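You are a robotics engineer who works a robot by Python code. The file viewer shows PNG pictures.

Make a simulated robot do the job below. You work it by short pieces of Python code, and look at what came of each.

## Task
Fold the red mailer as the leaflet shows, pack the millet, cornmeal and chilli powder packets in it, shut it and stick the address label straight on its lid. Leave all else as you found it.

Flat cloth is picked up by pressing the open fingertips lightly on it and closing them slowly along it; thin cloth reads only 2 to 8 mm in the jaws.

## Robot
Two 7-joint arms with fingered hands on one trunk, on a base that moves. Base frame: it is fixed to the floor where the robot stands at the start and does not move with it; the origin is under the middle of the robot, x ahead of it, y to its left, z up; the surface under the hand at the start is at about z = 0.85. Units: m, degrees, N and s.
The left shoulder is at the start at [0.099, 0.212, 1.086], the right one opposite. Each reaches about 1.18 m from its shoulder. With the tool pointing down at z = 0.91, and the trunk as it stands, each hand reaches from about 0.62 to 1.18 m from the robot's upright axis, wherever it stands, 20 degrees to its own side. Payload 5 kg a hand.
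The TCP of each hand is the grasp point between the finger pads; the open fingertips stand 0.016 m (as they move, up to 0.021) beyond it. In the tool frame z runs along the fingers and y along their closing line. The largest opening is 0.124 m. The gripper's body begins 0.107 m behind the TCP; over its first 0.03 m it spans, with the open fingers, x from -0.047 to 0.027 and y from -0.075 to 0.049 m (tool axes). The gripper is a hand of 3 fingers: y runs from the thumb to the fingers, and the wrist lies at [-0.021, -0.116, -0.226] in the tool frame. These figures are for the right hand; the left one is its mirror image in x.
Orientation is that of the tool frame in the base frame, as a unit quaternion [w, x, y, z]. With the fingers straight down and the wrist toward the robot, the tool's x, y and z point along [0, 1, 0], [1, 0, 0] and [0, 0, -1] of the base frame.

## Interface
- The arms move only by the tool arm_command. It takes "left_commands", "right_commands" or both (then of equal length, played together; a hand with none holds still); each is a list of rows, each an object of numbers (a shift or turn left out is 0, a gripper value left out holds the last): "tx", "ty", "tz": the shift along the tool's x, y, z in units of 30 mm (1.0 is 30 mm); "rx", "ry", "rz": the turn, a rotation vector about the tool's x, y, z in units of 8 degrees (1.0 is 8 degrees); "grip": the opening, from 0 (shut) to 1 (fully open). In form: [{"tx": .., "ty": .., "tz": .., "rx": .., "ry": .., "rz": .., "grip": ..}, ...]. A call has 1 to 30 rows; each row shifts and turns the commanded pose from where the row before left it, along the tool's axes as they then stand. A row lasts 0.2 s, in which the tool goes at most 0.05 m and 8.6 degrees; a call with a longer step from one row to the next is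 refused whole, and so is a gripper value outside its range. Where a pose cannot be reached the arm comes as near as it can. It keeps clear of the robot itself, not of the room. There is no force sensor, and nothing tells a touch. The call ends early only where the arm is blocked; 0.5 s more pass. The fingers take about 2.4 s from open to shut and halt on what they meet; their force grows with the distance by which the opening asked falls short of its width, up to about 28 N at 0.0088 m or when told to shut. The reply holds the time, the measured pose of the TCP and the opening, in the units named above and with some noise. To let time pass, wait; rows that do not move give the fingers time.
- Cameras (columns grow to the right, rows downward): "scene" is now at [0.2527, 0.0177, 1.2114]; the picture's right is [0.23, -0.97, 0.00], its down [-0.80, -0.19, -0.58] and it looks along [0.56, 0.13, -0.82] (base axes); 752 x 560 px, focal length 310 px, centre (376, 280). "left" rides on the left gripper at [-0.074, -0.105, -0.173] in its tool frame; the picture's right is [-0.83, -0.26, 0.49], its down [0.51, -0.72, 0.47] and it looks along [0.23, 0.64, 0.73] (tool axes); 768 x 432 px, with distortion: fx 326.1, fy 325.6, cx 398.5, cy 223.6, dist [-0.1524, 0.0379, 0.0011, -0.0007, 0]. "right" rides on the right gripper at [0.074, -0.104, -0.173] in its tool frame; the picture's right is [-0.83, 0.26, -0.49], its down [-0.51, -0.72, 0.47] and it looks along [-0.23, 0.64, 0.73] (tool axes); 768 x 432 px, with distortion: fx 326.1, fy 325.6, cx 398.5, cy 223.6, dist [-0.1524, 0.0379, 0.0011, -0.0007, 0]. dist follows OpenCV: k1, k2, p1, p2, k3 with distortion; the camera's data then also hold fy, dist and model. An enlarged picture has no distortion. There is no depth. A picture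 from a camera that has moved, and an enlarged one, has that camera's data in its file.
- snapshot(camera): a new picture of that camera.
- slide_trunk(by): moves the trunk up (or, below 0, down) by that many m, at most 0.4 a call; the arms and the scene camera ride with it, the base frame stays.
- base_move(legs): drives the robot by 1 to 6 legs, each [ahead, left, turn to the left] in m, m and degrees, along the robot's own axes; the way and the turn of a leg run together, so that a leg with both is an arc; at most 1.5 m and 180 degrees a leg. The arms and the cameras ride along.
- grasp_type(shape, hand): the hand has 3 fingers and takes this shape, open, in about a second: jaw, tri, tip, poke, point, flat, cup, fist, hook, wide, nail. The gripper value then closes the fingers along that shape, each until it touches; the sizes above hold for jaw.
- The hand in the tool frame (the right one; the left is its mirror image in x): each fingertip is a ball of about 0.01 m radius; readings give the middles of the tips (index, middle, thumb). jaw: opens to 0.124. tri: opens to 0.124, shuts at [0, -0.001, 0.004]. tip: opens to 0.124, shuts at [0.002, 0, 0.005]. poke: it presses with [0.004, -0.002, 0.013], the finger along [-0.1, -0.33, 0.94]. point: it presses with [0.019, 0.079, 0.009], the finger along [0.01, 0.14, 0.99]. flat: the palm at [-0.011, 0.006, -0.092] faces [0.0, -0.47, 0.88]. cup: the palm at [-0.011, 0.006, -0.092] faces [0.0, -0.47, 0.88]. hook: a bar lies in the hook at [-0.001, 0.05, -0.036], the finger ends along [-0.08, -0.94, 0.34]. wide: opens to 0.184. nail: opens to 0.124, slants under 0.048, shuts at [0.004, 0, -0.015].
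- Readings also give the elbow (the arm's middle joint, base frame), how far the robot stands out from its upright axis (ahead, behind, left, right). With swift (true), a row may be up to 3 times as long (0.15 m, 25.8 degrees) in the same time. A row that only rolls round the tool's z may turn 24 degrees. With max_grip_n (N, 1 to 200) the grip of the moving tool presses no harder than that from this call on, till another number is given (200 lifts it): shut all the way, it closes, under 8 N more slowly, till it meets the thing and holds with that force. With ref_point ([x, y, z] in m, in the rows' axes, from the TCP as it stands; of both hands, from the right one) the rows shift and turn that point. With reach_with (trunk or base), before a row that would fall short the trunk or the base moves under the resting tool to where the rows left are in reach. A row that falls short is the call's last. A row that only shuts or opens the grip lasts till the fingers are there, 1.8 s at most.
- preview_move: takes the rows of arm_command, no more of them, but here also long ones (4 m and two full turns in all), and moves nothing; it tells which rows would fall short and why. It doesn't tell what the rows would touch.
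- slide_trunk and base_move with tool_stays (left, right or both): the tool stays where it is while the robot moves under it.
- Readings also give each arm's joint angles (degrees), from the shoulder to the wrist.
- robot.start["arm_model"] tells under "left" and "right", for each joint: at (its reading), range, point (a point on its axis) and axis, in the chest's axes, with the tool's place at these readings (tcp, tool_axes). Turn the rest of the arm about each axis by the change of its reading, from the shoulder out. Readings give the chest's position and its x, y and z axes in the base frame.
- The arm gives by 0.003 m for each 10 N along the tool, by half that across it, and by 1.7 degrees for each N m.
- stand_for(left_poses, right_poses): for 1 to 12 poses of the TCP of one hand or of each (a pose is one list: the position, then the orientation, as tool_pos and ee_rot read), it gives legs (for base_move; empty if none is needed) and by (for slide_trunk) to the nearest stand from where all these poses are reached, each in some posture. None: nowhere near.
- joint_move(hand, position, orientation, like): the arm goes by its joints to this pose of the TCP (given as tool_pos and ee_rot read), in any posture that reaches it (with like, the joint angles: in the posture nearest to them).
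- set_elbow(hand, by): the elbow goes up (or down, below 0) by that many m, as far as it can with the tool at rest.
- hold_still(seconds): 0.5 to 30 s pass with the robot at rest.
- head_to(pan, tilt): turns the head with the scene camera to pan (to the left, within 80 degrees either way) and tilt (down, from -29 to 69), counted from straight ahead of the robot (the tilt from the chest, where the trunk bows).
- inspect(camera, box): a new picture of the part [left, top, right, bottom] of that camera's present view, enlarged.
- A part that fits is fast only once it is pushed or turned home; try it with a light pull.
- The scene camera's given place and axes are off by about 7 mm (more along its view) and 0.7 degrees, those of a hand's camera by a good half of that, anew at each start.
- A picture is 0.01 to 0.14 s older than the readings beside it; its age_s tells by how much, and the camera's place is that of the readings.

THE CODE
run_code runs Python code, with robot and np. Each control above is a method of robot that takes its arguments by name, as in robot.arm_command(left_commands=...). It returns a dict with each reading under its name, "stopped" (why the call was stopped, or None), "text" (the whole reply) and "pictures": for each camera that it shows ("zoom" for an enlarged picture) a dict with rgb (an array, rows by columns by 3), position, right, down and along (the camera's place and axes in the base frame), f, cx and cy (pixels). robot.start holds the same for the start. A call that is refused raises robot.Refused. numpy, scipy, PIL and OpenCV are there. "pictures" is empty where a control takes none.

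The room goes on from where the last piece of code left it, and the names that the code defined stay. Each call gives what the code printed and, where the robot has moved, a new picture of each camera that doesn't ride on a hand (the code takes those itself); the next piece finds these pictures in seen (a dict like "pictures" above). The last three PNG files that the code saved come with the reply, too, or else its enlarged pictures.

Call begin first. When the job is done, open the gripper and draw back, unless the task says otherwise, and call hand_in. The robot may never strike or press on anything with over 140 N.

Request:
begin()

```text
The code runs in /workdir/runs/start0.
time: 0.0
left_tool_pos: [0.5373, 0.4136, 1.0683]
left_ee_rot: [0.0, 0.707, 0.707, 0.0]
left_opening: 0.1236
left_shape: jaw
left_fingertips: [[-0.0089, 0.0711, 0.0038], [0.0157, 0.0714, 0.0049], [0.0002, -0.0727, 0.0014]]
left_joint angles: [50.8, 84.7, 20.8, 131.6, 85.3, -92.0, 39.6]
left_elbow: [0.1409, 0.6875, 1.0628]
right_tool_pos: [0.6531, -0.1158, 1.0812]
right_ee_rot: [0.001, 0.707, 0.707, 0.0]
right_opening: 0.1234
right_shape: jaw
right_fingertips: [[0.0089, 0.0711, 0.0038], [-0.0159, 0.0729, 0.0053], [-0.0003, -0.072, 0.0023]]
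right_joint angles: [117.1, 39.1, -47.2, 123.8, 64.6, -115.2, 65.6]
right_elbow: [0.4864, -0.4963, 1.0461]
trunk travel left (down, up): [-0.275, 0.288]
robot x, y, heading: [0.0044, 0.0006, 0.0]
stands out: [0.75, 0.297, 0.775, 0.586]
chest position: [0.0822, 0.0001, 1.0977]
chest axes: [[0.8074, 0.0, -0.59], [0.0, 1.0, 0.0], [0.59, 0.0, 0.8074]]
head pan, tilt: [13.3, 54.9]
at 0 s; pictures: scene
```

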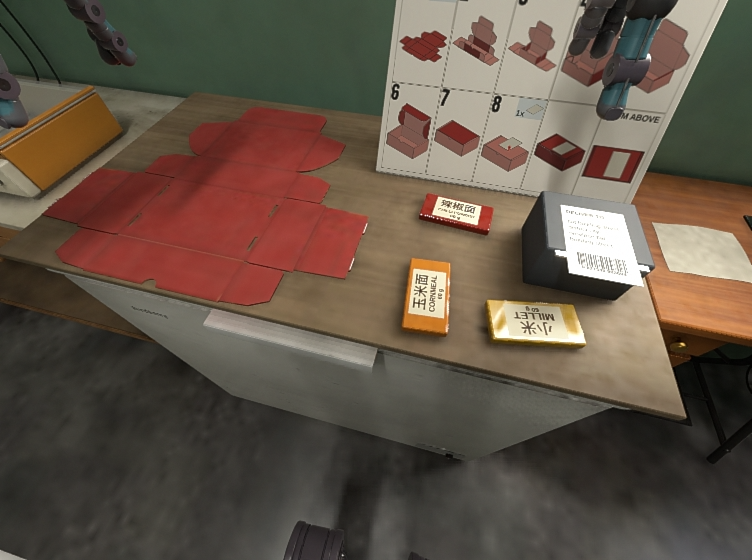

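```python
import json
from PIL import Image
print({k:(v if k not in('pictures','text') else '...') for k,v in robot.start.items()})
def save(p,name):
    Image.fromarray(p['rgb']).save(name)
r=robot.inspect(camera='scene',box=[370,0,730,210]); save(r['pictures']['zoom'],'a.png')
print({k:v for k,v in r['pictures']['zoom'].items() if k!='rgb'})
r=robot.inspect(camera='scene',box=[30,80,390,320]); save(r['pictures']['zoom'],'b.png')
r=robot.inspect(camera='scene',box=[390,170,690,370]); save(r['pictures']['zoom'],'c.png')
```

```text
{'stopped': None, 'text': '...', 'time': 0.0, 'left_tool_pos': [0.5373, 0.4136, 1.0683], 'left_ee_rot': [0.0, 0.707, 0.707, 0.0], 'left_opening': 0.1236, 'left_shape': 'jaw', 'left_fingertips': [[-0.0089, 0.0711, 0.0038], [0.0157, 0.0714, 0.0049], [0.0002, -0.0727, 0.0014]], 'left_joint angles': [50.8, 84.7, 20.8, 131.6, 85.3, -92.0, 39.6], 'left_elbow': [0.1409, 0.6875, 1.0628], 'right_tool_pos': [0.6531, -0.1158, 1.0812], 'right_ee_rot': [0.001, 0.707, 0.707, 0.0], 'right_opening': 0.1234, 'right_shape': 'jaw', 'right_fingertips': [[0.0089, 0.0711, 0.0038], [-0.0159, 0.0729, 0.0053], [-0.0003, -0.072, 0.0023]], 'right_joint angles': [117.1, 39.1, -47.2, 123.8, 64.6, -115.2, 65.6], 'right_elbow': [0.4864, -0.4963, 1.0461], 'trunk travel left (down, up)': [-0.275, 0.288], 'robot x, y, heading': [0.0044, 0.0006, 0.0], 'stands out': [0.75, 0.297, 0.775, 0.586], 'chest position': [0.0822, 0.0001, 1.0977], 'chest axes': [[0.8074, 0.0, -0.59], [0.0, 1.0, 0.0], [0.59, 0.0, 0.8074]], 'head pan, tilt': [13.3, 54.9], 'pictures': '...', 'arm_model': {'left': {'at': [50.8, 84.72, 20.81, 131.61, 85.27, -92.02, 39.59], 'range': [[-66.0, 170.0], [-23.0, 147.0], [-147.0, 147.0], [2.0, 144.0], [-164.0, 164.0], [-115.0, 115.0], [-172.0, 172.0]], 'point': [[0.02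, 0.1279, 0.0], [0.02, 0.2117, 0.0], [0.0302, 0.3546, -0.0083], [0.0655, 0.6893, 0.0062], [0.1017, 0.6268, 0.1329], [0.1586, 0.4356, 0.3573], [0.2112, 0.4356, 0.3414]], 'axis': [[0.0, -1.0, 0.0], [0.632, 0.0, 0.775], [-0.0713, -0.9958, 0.0581], [0.9459, -0.086, -0.313], [-0.1894, 0.6369, -0.7473], [-0.1846, -0.7707, -0.6099], [-0.9571, 0.0, 0.2898]], 'slides': [False, False, False, False, False, False, False], 'tcp': [0.3851, 0.4142, 0.2435], 'tool_axes': [[0.0, 1.0, 0.0], [0.8074, 0.0, 0.59], [0.59, 0.0, -0.8074]]}, 'right': {'at': [117.06, 39.15, -47.21, 123.79, 64.63, -115.16, 65.6], 'range': [[-66.0, 170.0], [-23.0, 147.0], [-147.0, 147.0], [2.0, 144.0], [-164.0, 164.0], [-115.0, 115.0], [-172.0, 172.0]], 'point': [[0.02, -0.128, 0.0], [0.02, -0.2117, 0.0], [0.1191, -0.3023, 0.0506], [0.3541, -0.4933, 0.1981], [0.3347, -0.3843, 0.293], [0.2452, -0.1369, 0.4376], [0.2978, -0.1369, 0.4217]], 'axis': [[0.0, -1.0, 0.0], [0.4549, 0.0, -0.8905], [0.6906, -0.6313, 0.3528], [-0.7158, -0.5268, 0.4584], [-0.298, 0.8241, 0.4817], [0.264, -0.4138, 0.8712], [0.957, -0.0003, -0.2902]], 'slides': [False, False, False, False, False, False, False], 'tcp': [0.4717, -0.1156, 0.3238], 'tool_axes': [[0.0005, 1.0, 0.0006], [0.8077, -0.0008, 0.5897], [0.5897, 0.0002, -0.8077]]}}}
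{'position': array([0.2527, 0.0177, 1.2114]), 'right': array([ 0.23  , -0.9732,  0.    ]), 'down': array([-0.7961, -0.1882, -0.5751]), 'along': array([ 0.5597,  0.1323, -0.8181]), 'f': 648.6, 'cx': 12.5, 'cy': 584.9, 'age_s': 0.089}
at 0 s; pictures: a.png, b.png, c.png
```

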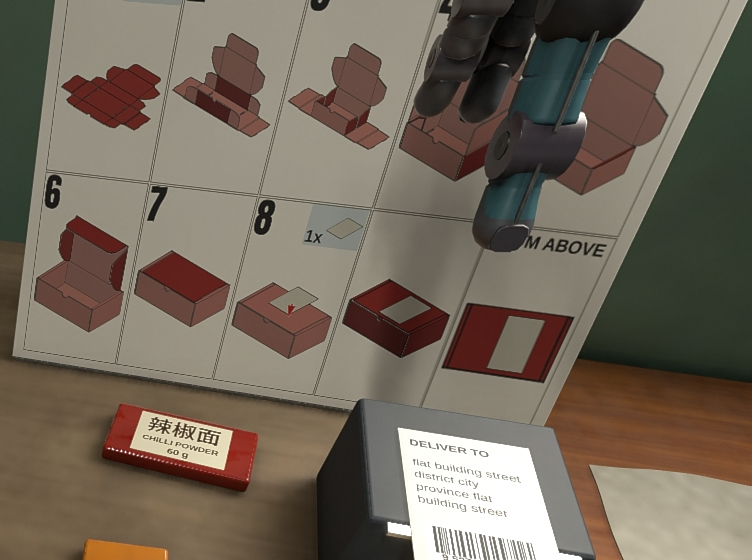

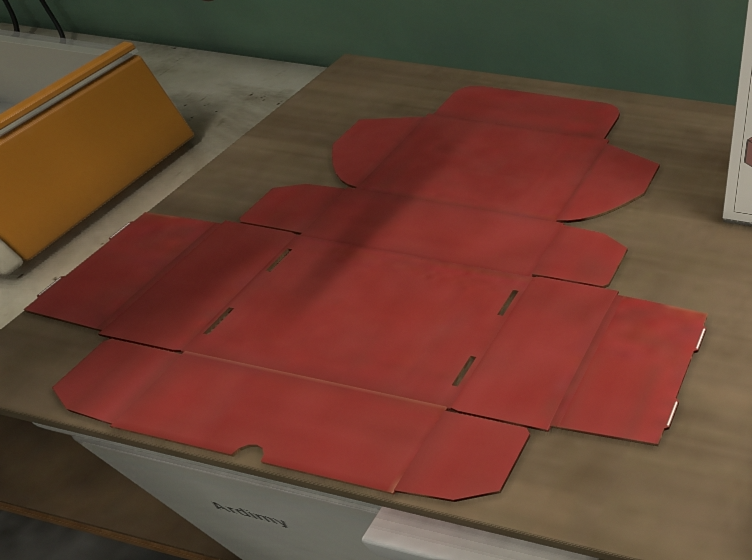

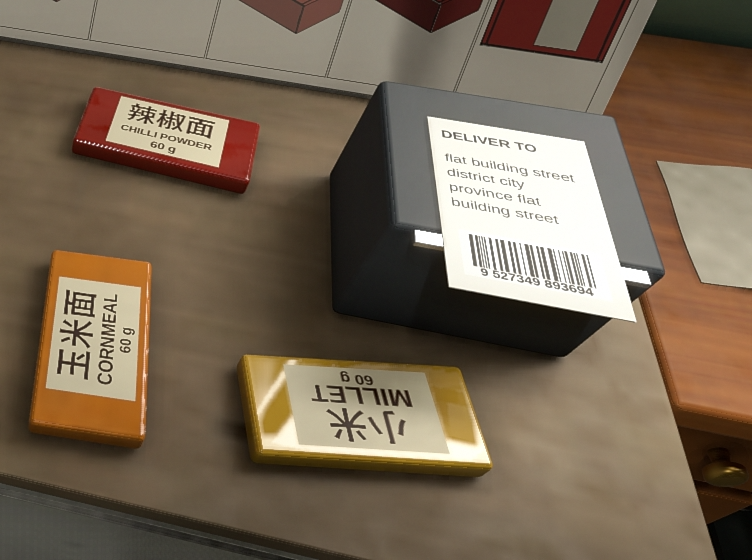

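```python
r=robot.head_to(pan=-12,tilt=30)
print(r['text'])
for c in ['left','right']:
    r=robot.snapshot(camera=c); save(r['pictures'][c],c+'.png')
    print({k:v for k,v in r['pictures'][c].items() if k!='rgb'})
```

```text
time: 1.3
left_tool_pos: [0.5372, 0.4136, 1.0683]
left_ee_rot: [0.0, 0.707, 0.707, 0.0]
left_opening: 0.1236
left_shape: jaw
left_fingertips: [[-0.0089, 0.0711, 0.0038], [0.0157, 0.0714, 0.0049], [0.0002, -0.0727, 0.0014]]
left_joint angles: [50.8, 84.7, 20.8, 131.6, 85.3, -92.0, 39.6]
left_elbow: [0.1412, 0.6924, 1.064]
right_tool_pos: [0.6531, -0.1158, 1.0812]
right_ee_rot: [0.001, 0.707, 0.707, 0.0]
right_opening: 0.1235
right_shape: jaw
right_fingertips: [[0.0089, 0.0711, 0.0038], [-0.0159, 0.0729, 0.0053], [-0.0003, -0.072, 0.0023]]
right_joint angles: [117.1, 39.1, -47.2, 123.8, 64.6, -115.2, 65.6]
right_elbow: [0.4864, -0.4963, 1.0461]
trunk travel left (down, up): [-0.275, 0.288]
robot x, y, heading: [0.0044, 0.0006, 0.0]
stands out: [0.75, 0.297, 0.774, 0.586]
chest position: [0.0822, 0.0001, 1.0977]
chest axes: [[0.8074, 0.0, -0.59], [0.0, 1.0, 0.0], [0.59, 0.0, 0.8074]]
head pan, tilt: [-12.0, 30.0]
{'position': array([0.4328, 0.3389, 1.2403]), 'right': array([-0.2606, -0.8301, -0.4928]), 'down': array([-0.7221,  0.5065, -0.4712]), 'along': array([ 0.6408,  0.2331, -0.7315]), 'f': 326.1, 'cx': 398.5, 'cy': 223.6, 'fy': 325.6, 'dist': array([-0.1524,  0.0379,  0.0011, -0.0007,  0.    ]), 'model': 'radial', 'age_s': 0.088}
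{'position': array([ 0.5504, -0.0414,  1.2555]), 'right': array([ 0.2603, -0.8311,  0.4913]), 'down': array([-0.7228, -0.5052, -0.4717]), 'along': array([ 0.6402, -0.2323, -0.7323]), 'f': 326.1, 'cx': 398.5, 'cy': 223.6, 'fy': 325.6, 'dist': array([-0.1524,  0.0379,  0.0011, -0.0007,  0.    ]), 'model': 'radial', 'age_s': 0.101}
at 1 s; pictures: scene, left.png, right.png
```

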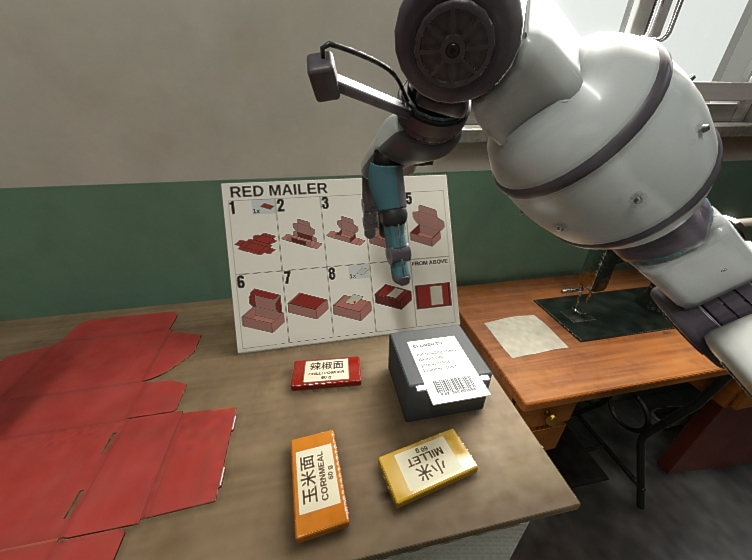

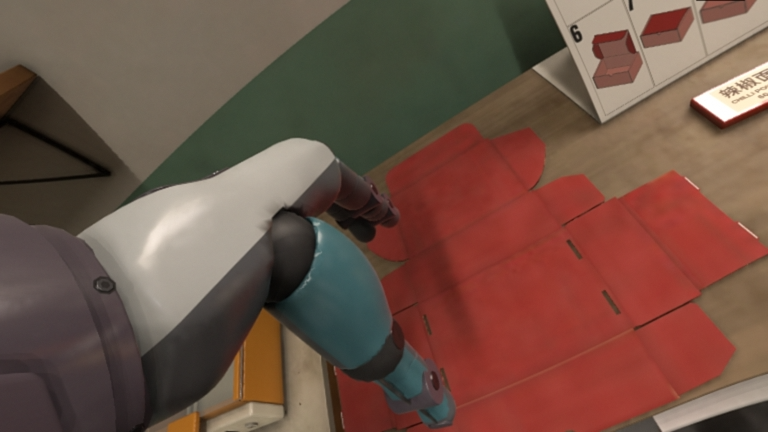

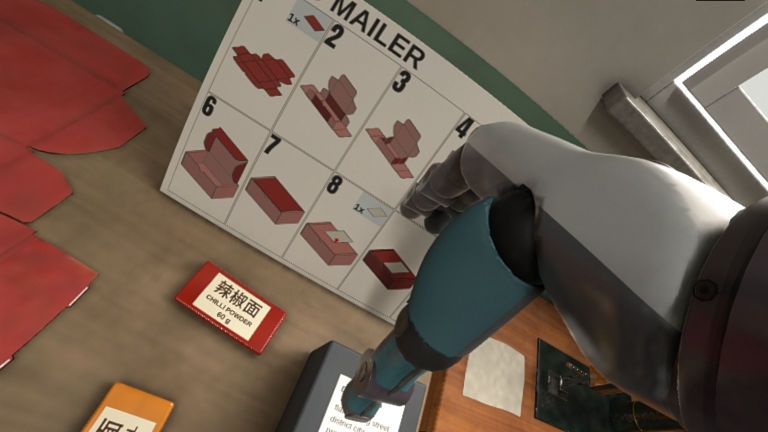

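```python
import cv2, time
from scipy.spatial.transform import Rotation as Rot, Slerp
S={'r':r}
def upd(r):
    if 'left_tool_pos' in r: S['r']=r
    return r
upd(robot.hold_still(seconds=0.5))
def q2R(q): return Rot.from_quat([q[1],q[2],q[3],q[0]]).as_matrix()
def R2q(R):
    x,y,z,w=Rot.from_matrix(R).as_quat(); return [float(w),float(x),float(y),float(z)]
def pose(h):
    r=S['r']; return np.array(r[h+'_tool_pos']),q2R(r[h+'_ee_rot'])
RD=np.array([[0,1,0],[1,0,0],[0,0,-1.]]).T
def Rx(a): return Rot.from_euler('x',a,degrees=True).as_matrix()
def Ry(a): return Rot.from_euler('y',a,degrees=True).as_matrix()
def Rz(a): return Rot.from_euler('z',a,degrees=True).as_matrix()
def interp(p0,R0,p1,R1,step=0.03,astep=7.5,n=None):
    ang=np.degrees(Rot.from_matrix(R0.T@R1).magnitude())
    if n is None: n=max(1,int(np.ceil(max(np.linalg.norm(p1-p0)/step,ang/astep)-1e-9)))
    rv=Rot.from_matrix(R0.T@R1).as_rotvec()
    return [(p0+(p1-p0)*(i/n),R0@Rot.from_rotvec(rv*i/n).as_matrix()) for i in range(1,n+1)]
def torows(p0,R0,poses):
    rows=[]
    for ps in poses:
        p,R=ps[0],ps[1]
        t=R0.T@(p-p0)/0.03; rv=np.degrees(Rot.from_matrix(R0.T@R).as_rotvec())/8
        row=dict(tx=float(t[0]),ty=float(t[1]),tz=float(t[2]),rx=float(rv[0]),ry=float(rv[1]),rz=float(rv[2]))
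        if len(ps)>2 and ps[2] is not None: row['grip']=float(ps[2])
        rows.append(row); p0,R0=p,R
    return rows
def short(r):
    s=f"t={r['time']} stop={r['stopped']}"
    for h in('left','right'):
        s+=f"\n {h}: {r[h+'_tool_pos']} q{r[h+'_ee_rot']} op {r[h+'_opening']} j{r[h+'_joint angles']} el{r[h+'_elbow']}"
    print(s)
def goto(h,p,R=None,step=0.03,grip=None,**kw):
    p0,R0=pose(h)
    if R is None: R=R0
    ps=interp(p0,R0,np.array(p,float),R,step)
    rows=torows(p0,R0,ps)
    if grip is not None: rows[0]['grip']=grip
    for i in range(0,len(rows),30):
        r=upd(robot.arm_command(**{h+'_commands':rows[i:i+30]},**kw))
        if r['stopped']: print('STOPPED',r['stopped']); break
    return r
r=goto('right',[0.60,-0.36,1.12]); print(r['text']); print(r['pictures'].keys())
r=robot.inspect(camera='scene',box=[215,170,465,360]); save(r['pictures']['zoom'],'a.png')
r=robot.inspect(camera='scene',box=[275,195,375,270]); save(r['pictures']['zoom'],'b.png')
r=robot.inspect(camera='scene',box=[355,190,455,265]); save(r['pictures']['zoom'],'c.png')
```

```text
time: 4.1
left_tool_pos: [0.5368, 0.4133, 1.0684]
left_ee_rot: [0.0, 0.707, 0.707, 0.0]
left_opening: 0.1236
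left_shape: jaw
left_fingertips: [[-0.0089, 0.0711, 0.0038], [0.0157, 0.0714, 0.0049], [0.0002, -0.0727, 0.0014]]
left_joint angles: [50.7, 84.3, 20.7, 131.7, 84.9, -92.2, 39.5]
left_elbow: [0.1407, 0.6881, 1.0606]
right_tool_pos: [0.6015, -0.3589, 1.1188]
right_ee_rot: [-0.001, 0.707, 0.707, 0.001]
right_opening: 0.1235
right_shape: jaw
right_fingertips: [[0.0089, 0.0711, 0.0038], [-0.0159, 0.0729, 0.0053], [-0.0003, -0.072, 0.0023]]
right_joint angles: [123.5, 75.3, -49.5, 124.3, 83.4, -96.7, 45.4]
right_elbow: [0.2446, -0.6665, 1.1057]
right joints allow a turn about the tool's z of: [50.0, -150.0]
trunk travel left (down, up): [-0.275, 0.288]
robot x, y, heading: [0.0043, 0.0006, 0.0]
stands out: [0.697, 0.297, 0.774, 0.757]
chest position: [0.0808, -0.0005, 1.1001]
chest axes: [[0.8087, 0.0003, -0.5882], [-0.0001, 1.0, 0.0003], [0.5882, -0.0002, 0.8087]]
head pan, tilt: [-12.0, 30.0]
dict_keys([])
at 4 s; pictures: scene, a.png, b.png, c.png
```

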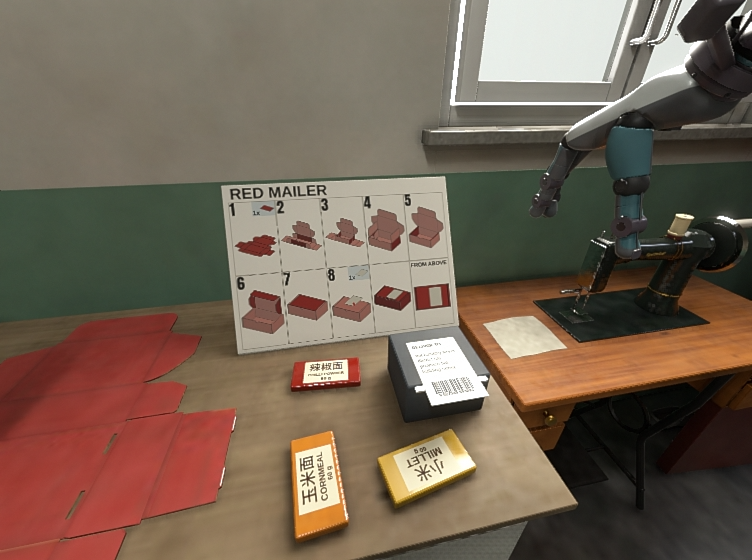

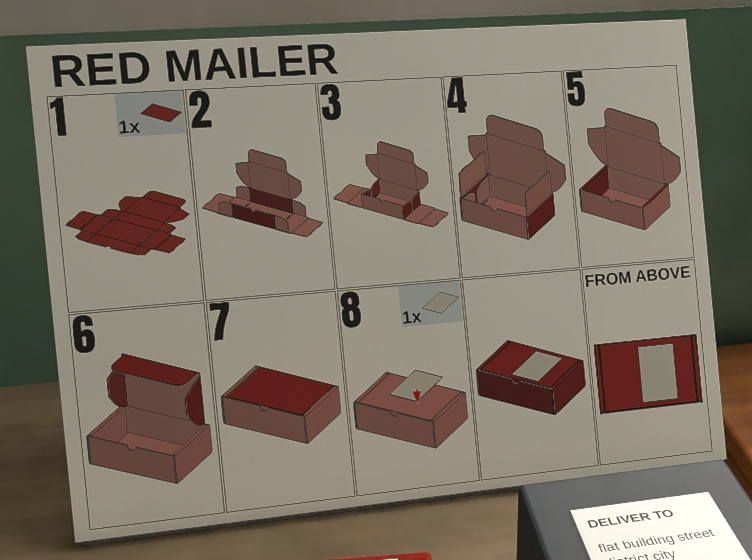

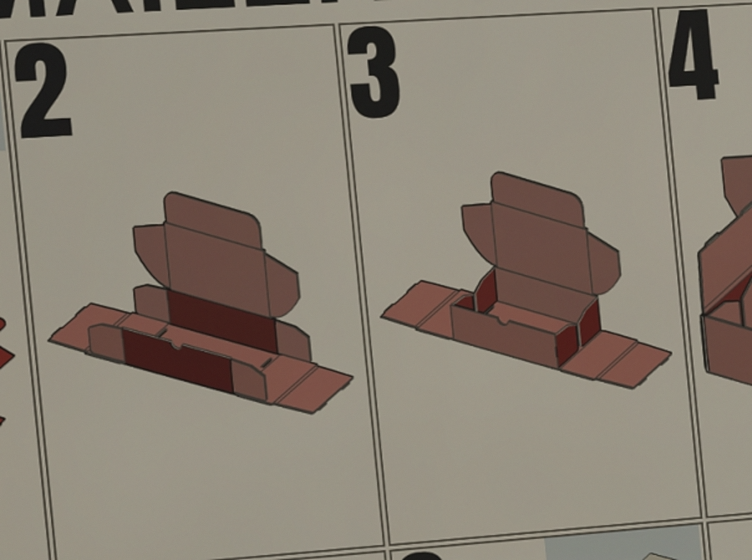

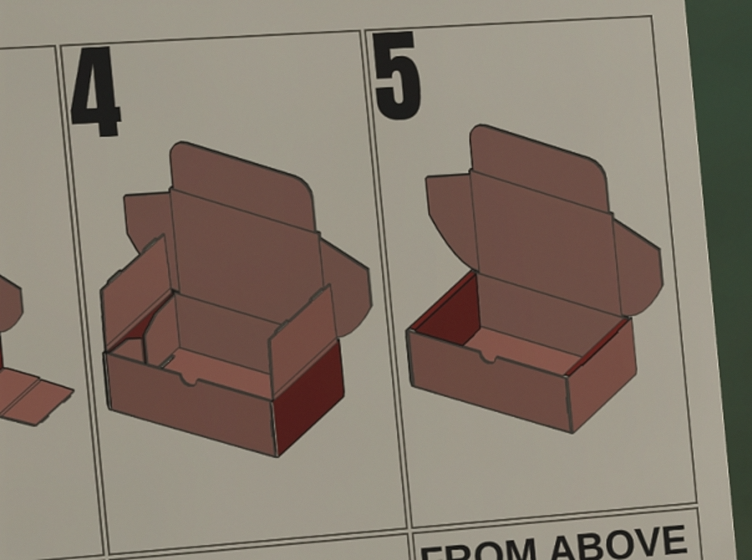

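```python
r=robot.inspect(camera='scene',box=[235,270,335,345]); save(r['pictures']['zoom'],'a.png')
r=robot.inspect(camera='scene',box=[325,258,425,333]); save(r['pictures']['zoom'],'b.png')
r=robot.inspect(camera='scene',box=[370,255,470,330]); save(r['pictures']['zoom'],'c.png')
```

```text
at 4 s; pictures: a.png, b.png, c.png
```

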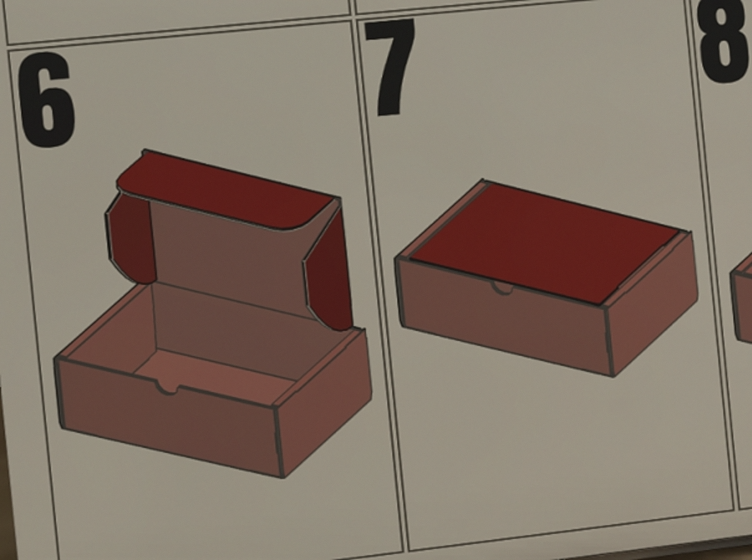

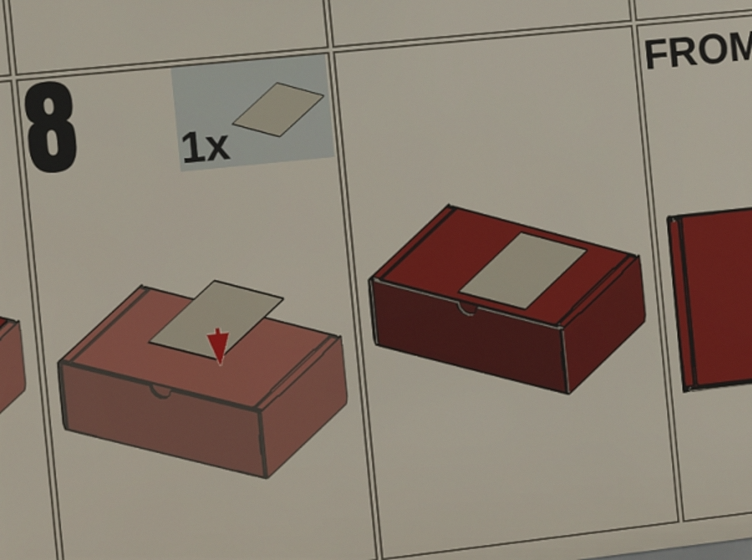

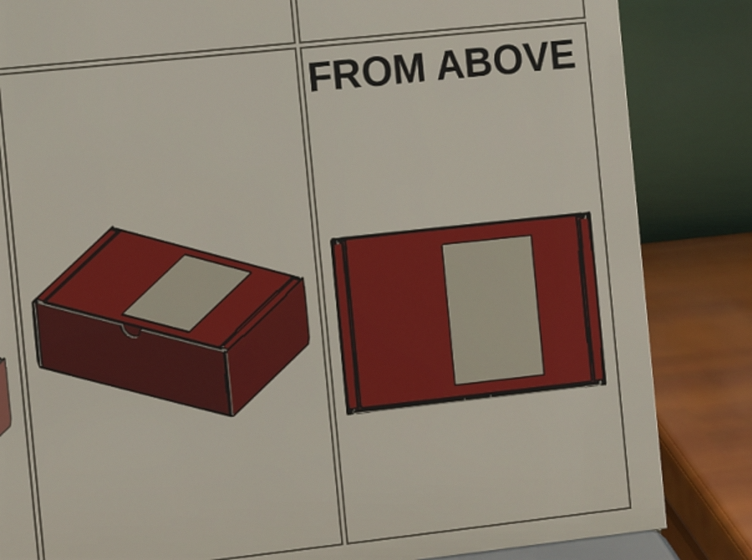

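```python
def proj(cam,P):
    P=np.atleast_2d(np.array(P,float))-cam['position']
    x=P@cam['right']; y=P@cam['down']; z=P@cam['along']
    z=np.where(z>1e-4,z,1e-4)
    x=x/z;y=y/z
    if 'dist' in cam and cam['dist'] is not None:
        k1,k2,p1,p2,k3=cam['dist']; r2=x*x+y*y
        d=1+k1*r2+k2*r2**2+k3*r2**3
        x,y=x*d+2*p1*x*y+p2*(r2+2*x*x), y*d+p1*(r2+2*y*y)+2*p2*x*y
    return np.stack([cam['f']*x+cam['cx'],cam.get('fy',cam['f'])*y+cam['cy']],-1)
def ray(cam,u,v):
    x=(u-cam['cx'])/cam['f']; y=(v-cam['cy'])/cam.get('fy',cam['f'])
    if 'dist' in cam and cam['dist'] is not None:
        K=np.array([[cam['f'],0,cam['cx']],[0,cam.get('fy',cam['f']),cam['cy']],[0,0,1.]])
        x,y=cv2.undistortPointsIter(np.array([[[u,v]]],float),K,np.array(cam['dist']),None,None,(3,100,1e-9))[0,0]
    d=cam['right']*x+cam['down']*y+cam['along']; return d/np.linalg.norm(d)
def onz(cam,u,v,z):
    d=ray(cam,u,v); t=(z-cam['position'][2])/d[2]; return cam['position']+t*d
def tri(obs):
    A=np.zeros((3,3));b=np.zeros(3)
    for cam,u,v in obs:
        d=ray(cam,u,v);M=np.eye(3)-np.outer(d,d);A+=M;b+=M@cam['position']
    P=np.linalg.solve(A,b)
    err=[np.linalg.norm(np.cross(P-cam['position'],ray(cam,u,v))) for cam,u,v in obs]
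    return P,np.round(err,4)
def ortho(cam,z,x0,x1,y0,y1,res=0.0007,grid=0.05):
    xs=np.arange(x1,x0,-res); ys=np.arange(y1,y0,-res)
    X,Y=np.meshgrid(xs,ys,indexing='ij')
    uv=proj(cam,np.stack([X.ravel(),Y.ravel(),np.full(X.size,z)],-1)).reshape(*X.shape,2).astype(np.float32)
    im=cv2.remap(cam['rgb'],uv[...,0],uv[...,1],cv2.INTER_CUBIC)
    if grid:
        im=im.copy()
        for x in np.arange(np.ceil(x0/grid)*grid,x1,grid):
            i=int(round((x1-x)/res)); cv2.line(im,(0,i),(12,i),(255,255,0),1); cv2.putText(im,f'{x:.2f}',(14,i+4),0,0.4,(255,255,0),1)
            for y in np.arange(np.ceil(y0/grid)*grid,y1,grid):
                j=int(round((y1-y)/res)); cv2.circle(im,(j,i),1,(0,255,255),-1)
        for y in np.arange(np.ceil(y0/grid)*grid,y1,grid):
            j=int(round((y1-y)/res)); cv2.line(im,(j,0),(j,12),(255,255,0),1); cv2.putText(im,f'{y:.2f}',(j-15,24),0,0.4,(255,255,0),1)
    return im
def sv(im,name): Image.fromarray(im).save(name)
def snap(c): return robot.snapshot(camera=c)['pictures'][c]
def zoom(c,box): return robot.inspect(camera=c,box=[int(b) for b in box])['pictures']['zoom']
upd(robot.head_to(pan=35,tilt=42))
sc0=snap('scene'); lc0=snap('left')
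sv(ortho(sc0,0.85,0.40,1.05,-0.02,0.70),'a.png')
sv(ortho(lc0,0.85,0.40,1.05,-0.02,0.70),'b.png')
```

```text
at 6 s; pictures: scene, a.png, b.png
```

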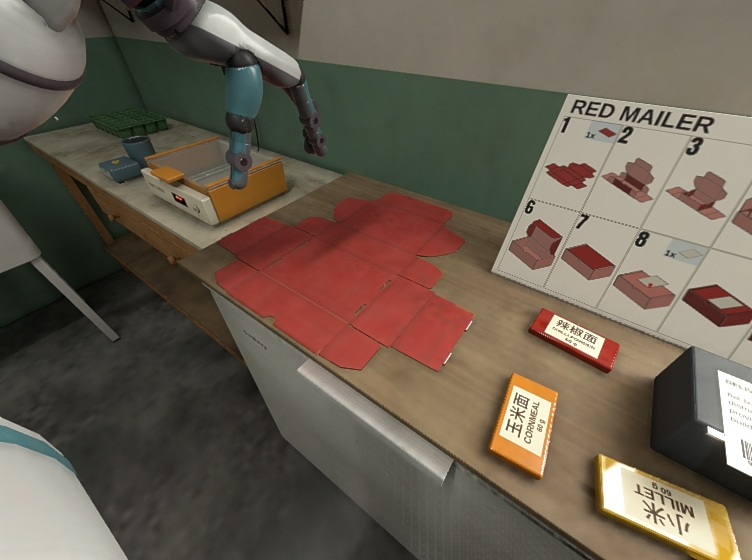

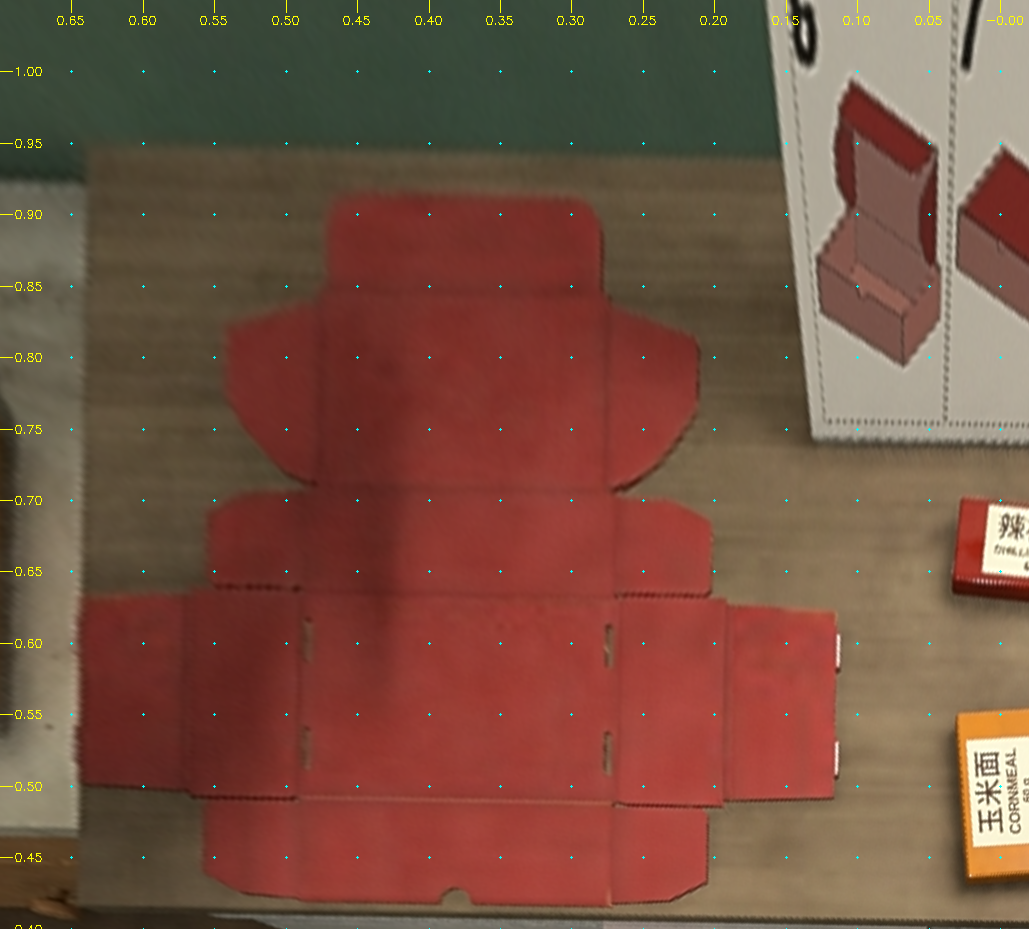

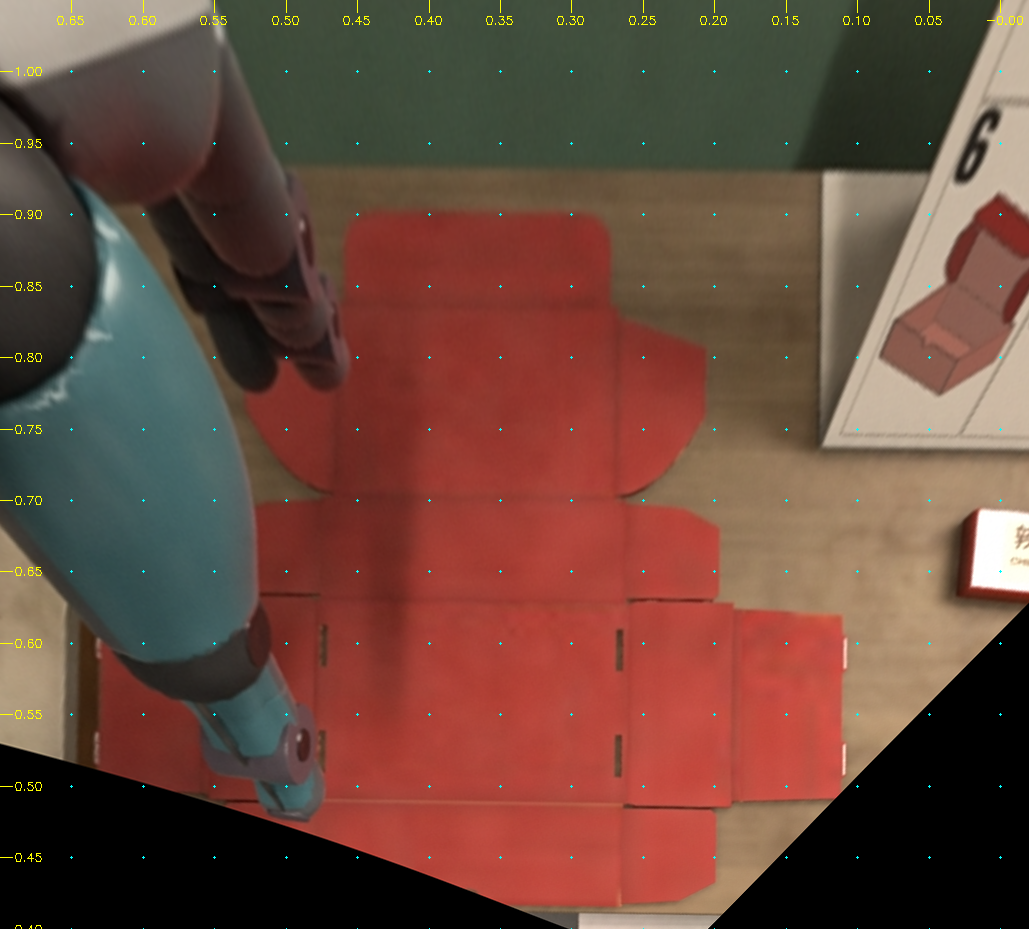

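```python
upd(robot.head_to(pan=80,tilt=55)); save(snap('scene'),'a.png')
upd(robot.head_to(pan=-80,tilt=55)); save(snap('scene'),'b.png')
upd(robot.head_to(pan=0,tilt=69))
```

```text
at 12 s; pictures: scene, a.png, b.png
```

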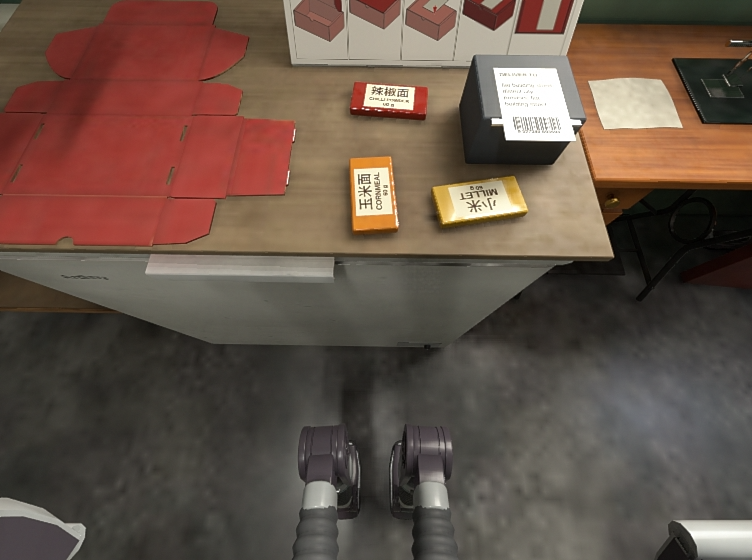

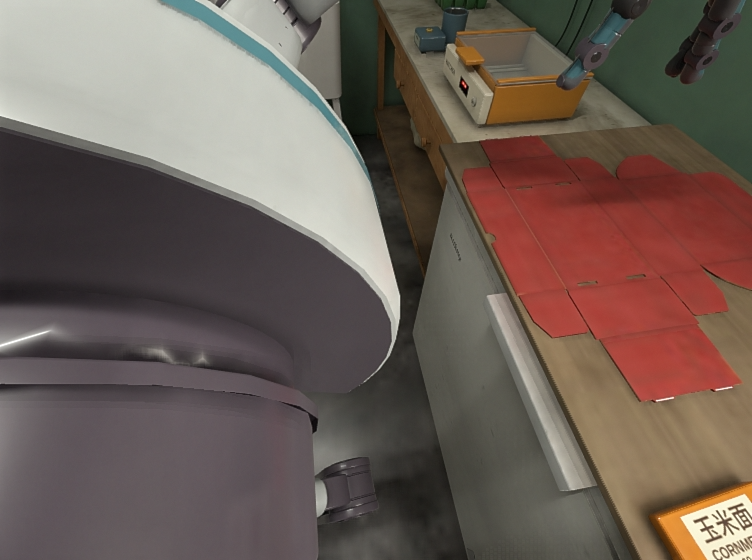

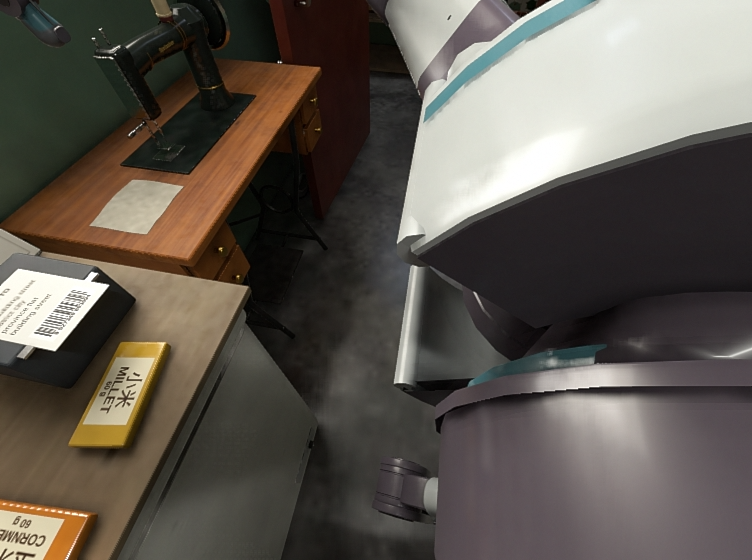

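```python
upd(robot.head_to(pan=-10,tilt=50)); sc1=snap('scene')
sv(ortho(sc1,0.86,0.38,0.85,-0.42,0.20),'a.png')
AM=robot.start['arm_model']
def chest():
    r=S['r']; return np.array(r['chest position']),np.array(r['chest axes']).T
def fk(h,q,ch=None,full=False):
    m=AM[h]; cp,cR=ch if ch is not None else chest()
    R=np.eye(3);t=np.zeros(3);pts=[];axs=[]
    for i in range(7):
        a=np.array(m['axis'][i]);a=a/np.linalg.norm(a);p=np.array(m['point'][i])
        pts.append(R@p+t);axs.append(R@a)
        Ri=Rot.from_rotvec(a*np.radians(q[i]-m['at'][i])).as_matrix()
        t=R@(p-Ri@p)+t;R=R@Ri
    P=cp+cR@(R@np.array(m['tcp'])+t); RR=cR@R@np.array(m['tool_axes']).T
    if full: return P,RR,np.array([cp+cR@p for p in pts]),np.array([cR@a for a in axs])
    return P,RR
for h in('left','right'): print(fk(h,S['r'][h+'_joint angles'],full=True)[:3],pose(h))
r=goto('left',[0.52,0.25,1.10])
r=upd(robot.base_move(legs=[[-0.08,0.36,0]])); print(r['text'])
upd(robot.head_to(pan=0,tilt=45))
```

```text
(array([0.53652083, 0.41413428, 1.06771233]), array([[-9.93676240e-04,  9.99998187e-01,  1.37785171e-03],
       [ 9.99999506e-01,  9.93689272e-04, -1.22859235e-05],
       [-1.36551292e-05,  1.37783882e-03, -9.99998681e-01]]), array([[0.09737   , 0.1277    , 1.08833   ],
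       [0.09737   , 0.2115    , 1.08833   ],
       [0.10091179, 0.35432433, 1.07483895],
       [0.13848171, 0.68891122, 1.06385934],
       [0.24241851, 0.62647399, 1.14490497],
       [0.42045434, 0.43542204, 1.29307057],
       [0.45360314, 0.43545437, 1.24924433]])) (array([0.5373, 0.4136, 1.0683]), array([[ 0.,  1.,  0.],
       [ 1.,  0.,  0.],
       [ 0.,  0., -1.]]))
(array([ 0.6003876 , -0.35968219,  1.11908551]), array([[ 1.08505832e-03,  1.00006381e+00, -1.27545362e-03],
       [ 9.99999629e-01, -1.12798536e-03, -4.05933667e-04],
       [-4.17522583e-04, -1.27483544e-03, -1.00006406e+00]]), array([[ 0.09737   , -0.1282    ,  1.08833   ],
       [ 0.09737   , -0.2119    ,  1.08833   ],
       [ 0.13397831, -0.35063225,  1.08667773],
       [ 0.24688094, -0.66745696,  1.10504648],
       [ 0.33872769, -0.59254145,  1.18998929],
       [ 0.48483694, -0.38078984,  1.34471394],
       [ 0.51788993, -0.38084502,  1.30081541]])) (array([ 0.6024, -0.3583,  1.1182]), array([[ 0.,  1.,  0.],
       [ 1.,  0.,  0.],
       [ 0.,  0., -1.]]))
time: 18.7
left_tool_pos: [0.4393, 0.6101, 1.0981]
left_ee_rot: [0.0, 0.706, 0.708, 0.0]
left_opening: 0.1239
left_shape: jaw
left_fingertips: [[-0.0089, 0.0711, 0.0038], [0.0157, 0.0714, 0.0049], [0.0002, -0.0727, 0.0014]]
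left_joint angles: [36.7, 119.8, 29.4, 138.9, 98.3, -65.4, 63.6]
left_elbow: [0.0463, 0.9758, 1.3412]
right_tool_pos: [0.5213, 0.0012, 1.1197]
right_ee_rot: [-0.001, 0.707, 0.707, 0.001]
right_opening: 0.1235
right_shape: jaw
right_fingertips: [[0.0089, 0.0711, 0.0038], [-0.0159, 0.0729, 0.0053], [-0.0003, -0.072, 0.0023]]
right_joint angles: [123.8, 75.1, -49.4, 124.2, 83.4, -97.1, 45.3]
right_elbow: [0.1718, -0.3073, 1.1047]
trunk travel left (down, up): [-0.275, 0.288]
robot x, y, heading: [-0.0839, 0.3611, 0.0]
stands out: [0.697, 0.297, 0.709, 0.757]
chest position: [0.0029, 0.3593, 1.0977]
chest axes: [[0.8073, 0.0015, -0.5901], [-0.0012, 1.0, 0.0008], [0.5901, 0.0001, 0.8073]]
head pan, tilt: [-10.0, 49.9]
at 20 s; pictures: scene, a.png
```

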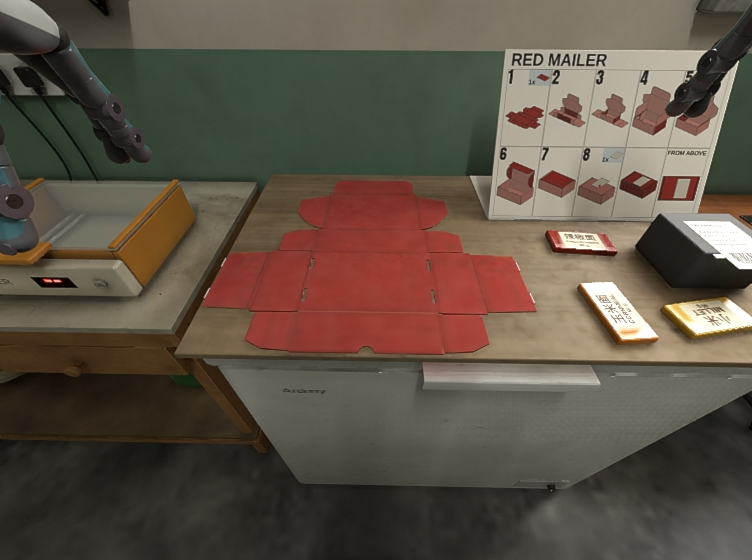

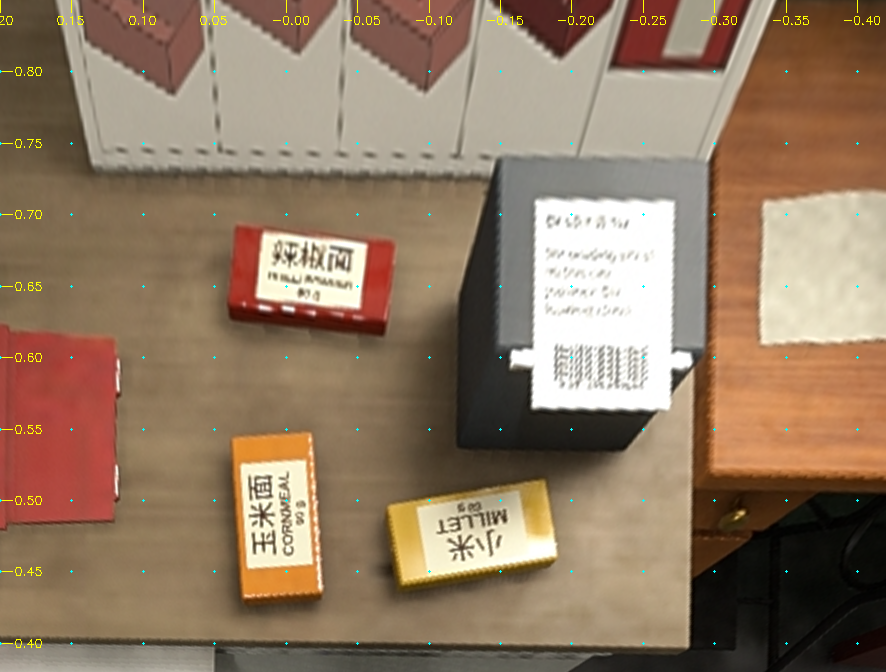

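```python
sc2=snap('scene')
z1=zoom('scene',[420,235,550,355]); save(z1,'a.png')
z2=zoom('scene',[190,235,330,355]); save(z2,'b.png')
z3=zoom('scene',[190,150,550,380]); sv(ortho(z3,0.853,0.39,0.95,0.08,0.68,res=0.0006),'c.png')
print({k:v for k,v in sc2.items() if k!='rgb'})
```

```text
{'position': array([0.1849, 0.3607, 1.2256]), 'right': array([ 0.0012, -1.    ,  0.    ]), 'down': array([-0.7067, -0.0008, -0.7075]), 'along': array([ 0.7075,  0.0009, -0.7067]), 'f': 310.5, 'cx': 376.0, 'cy': 280.0, 'age_s': 0.106}
at 20 s; pictures: a.png, b.png, c.png
```

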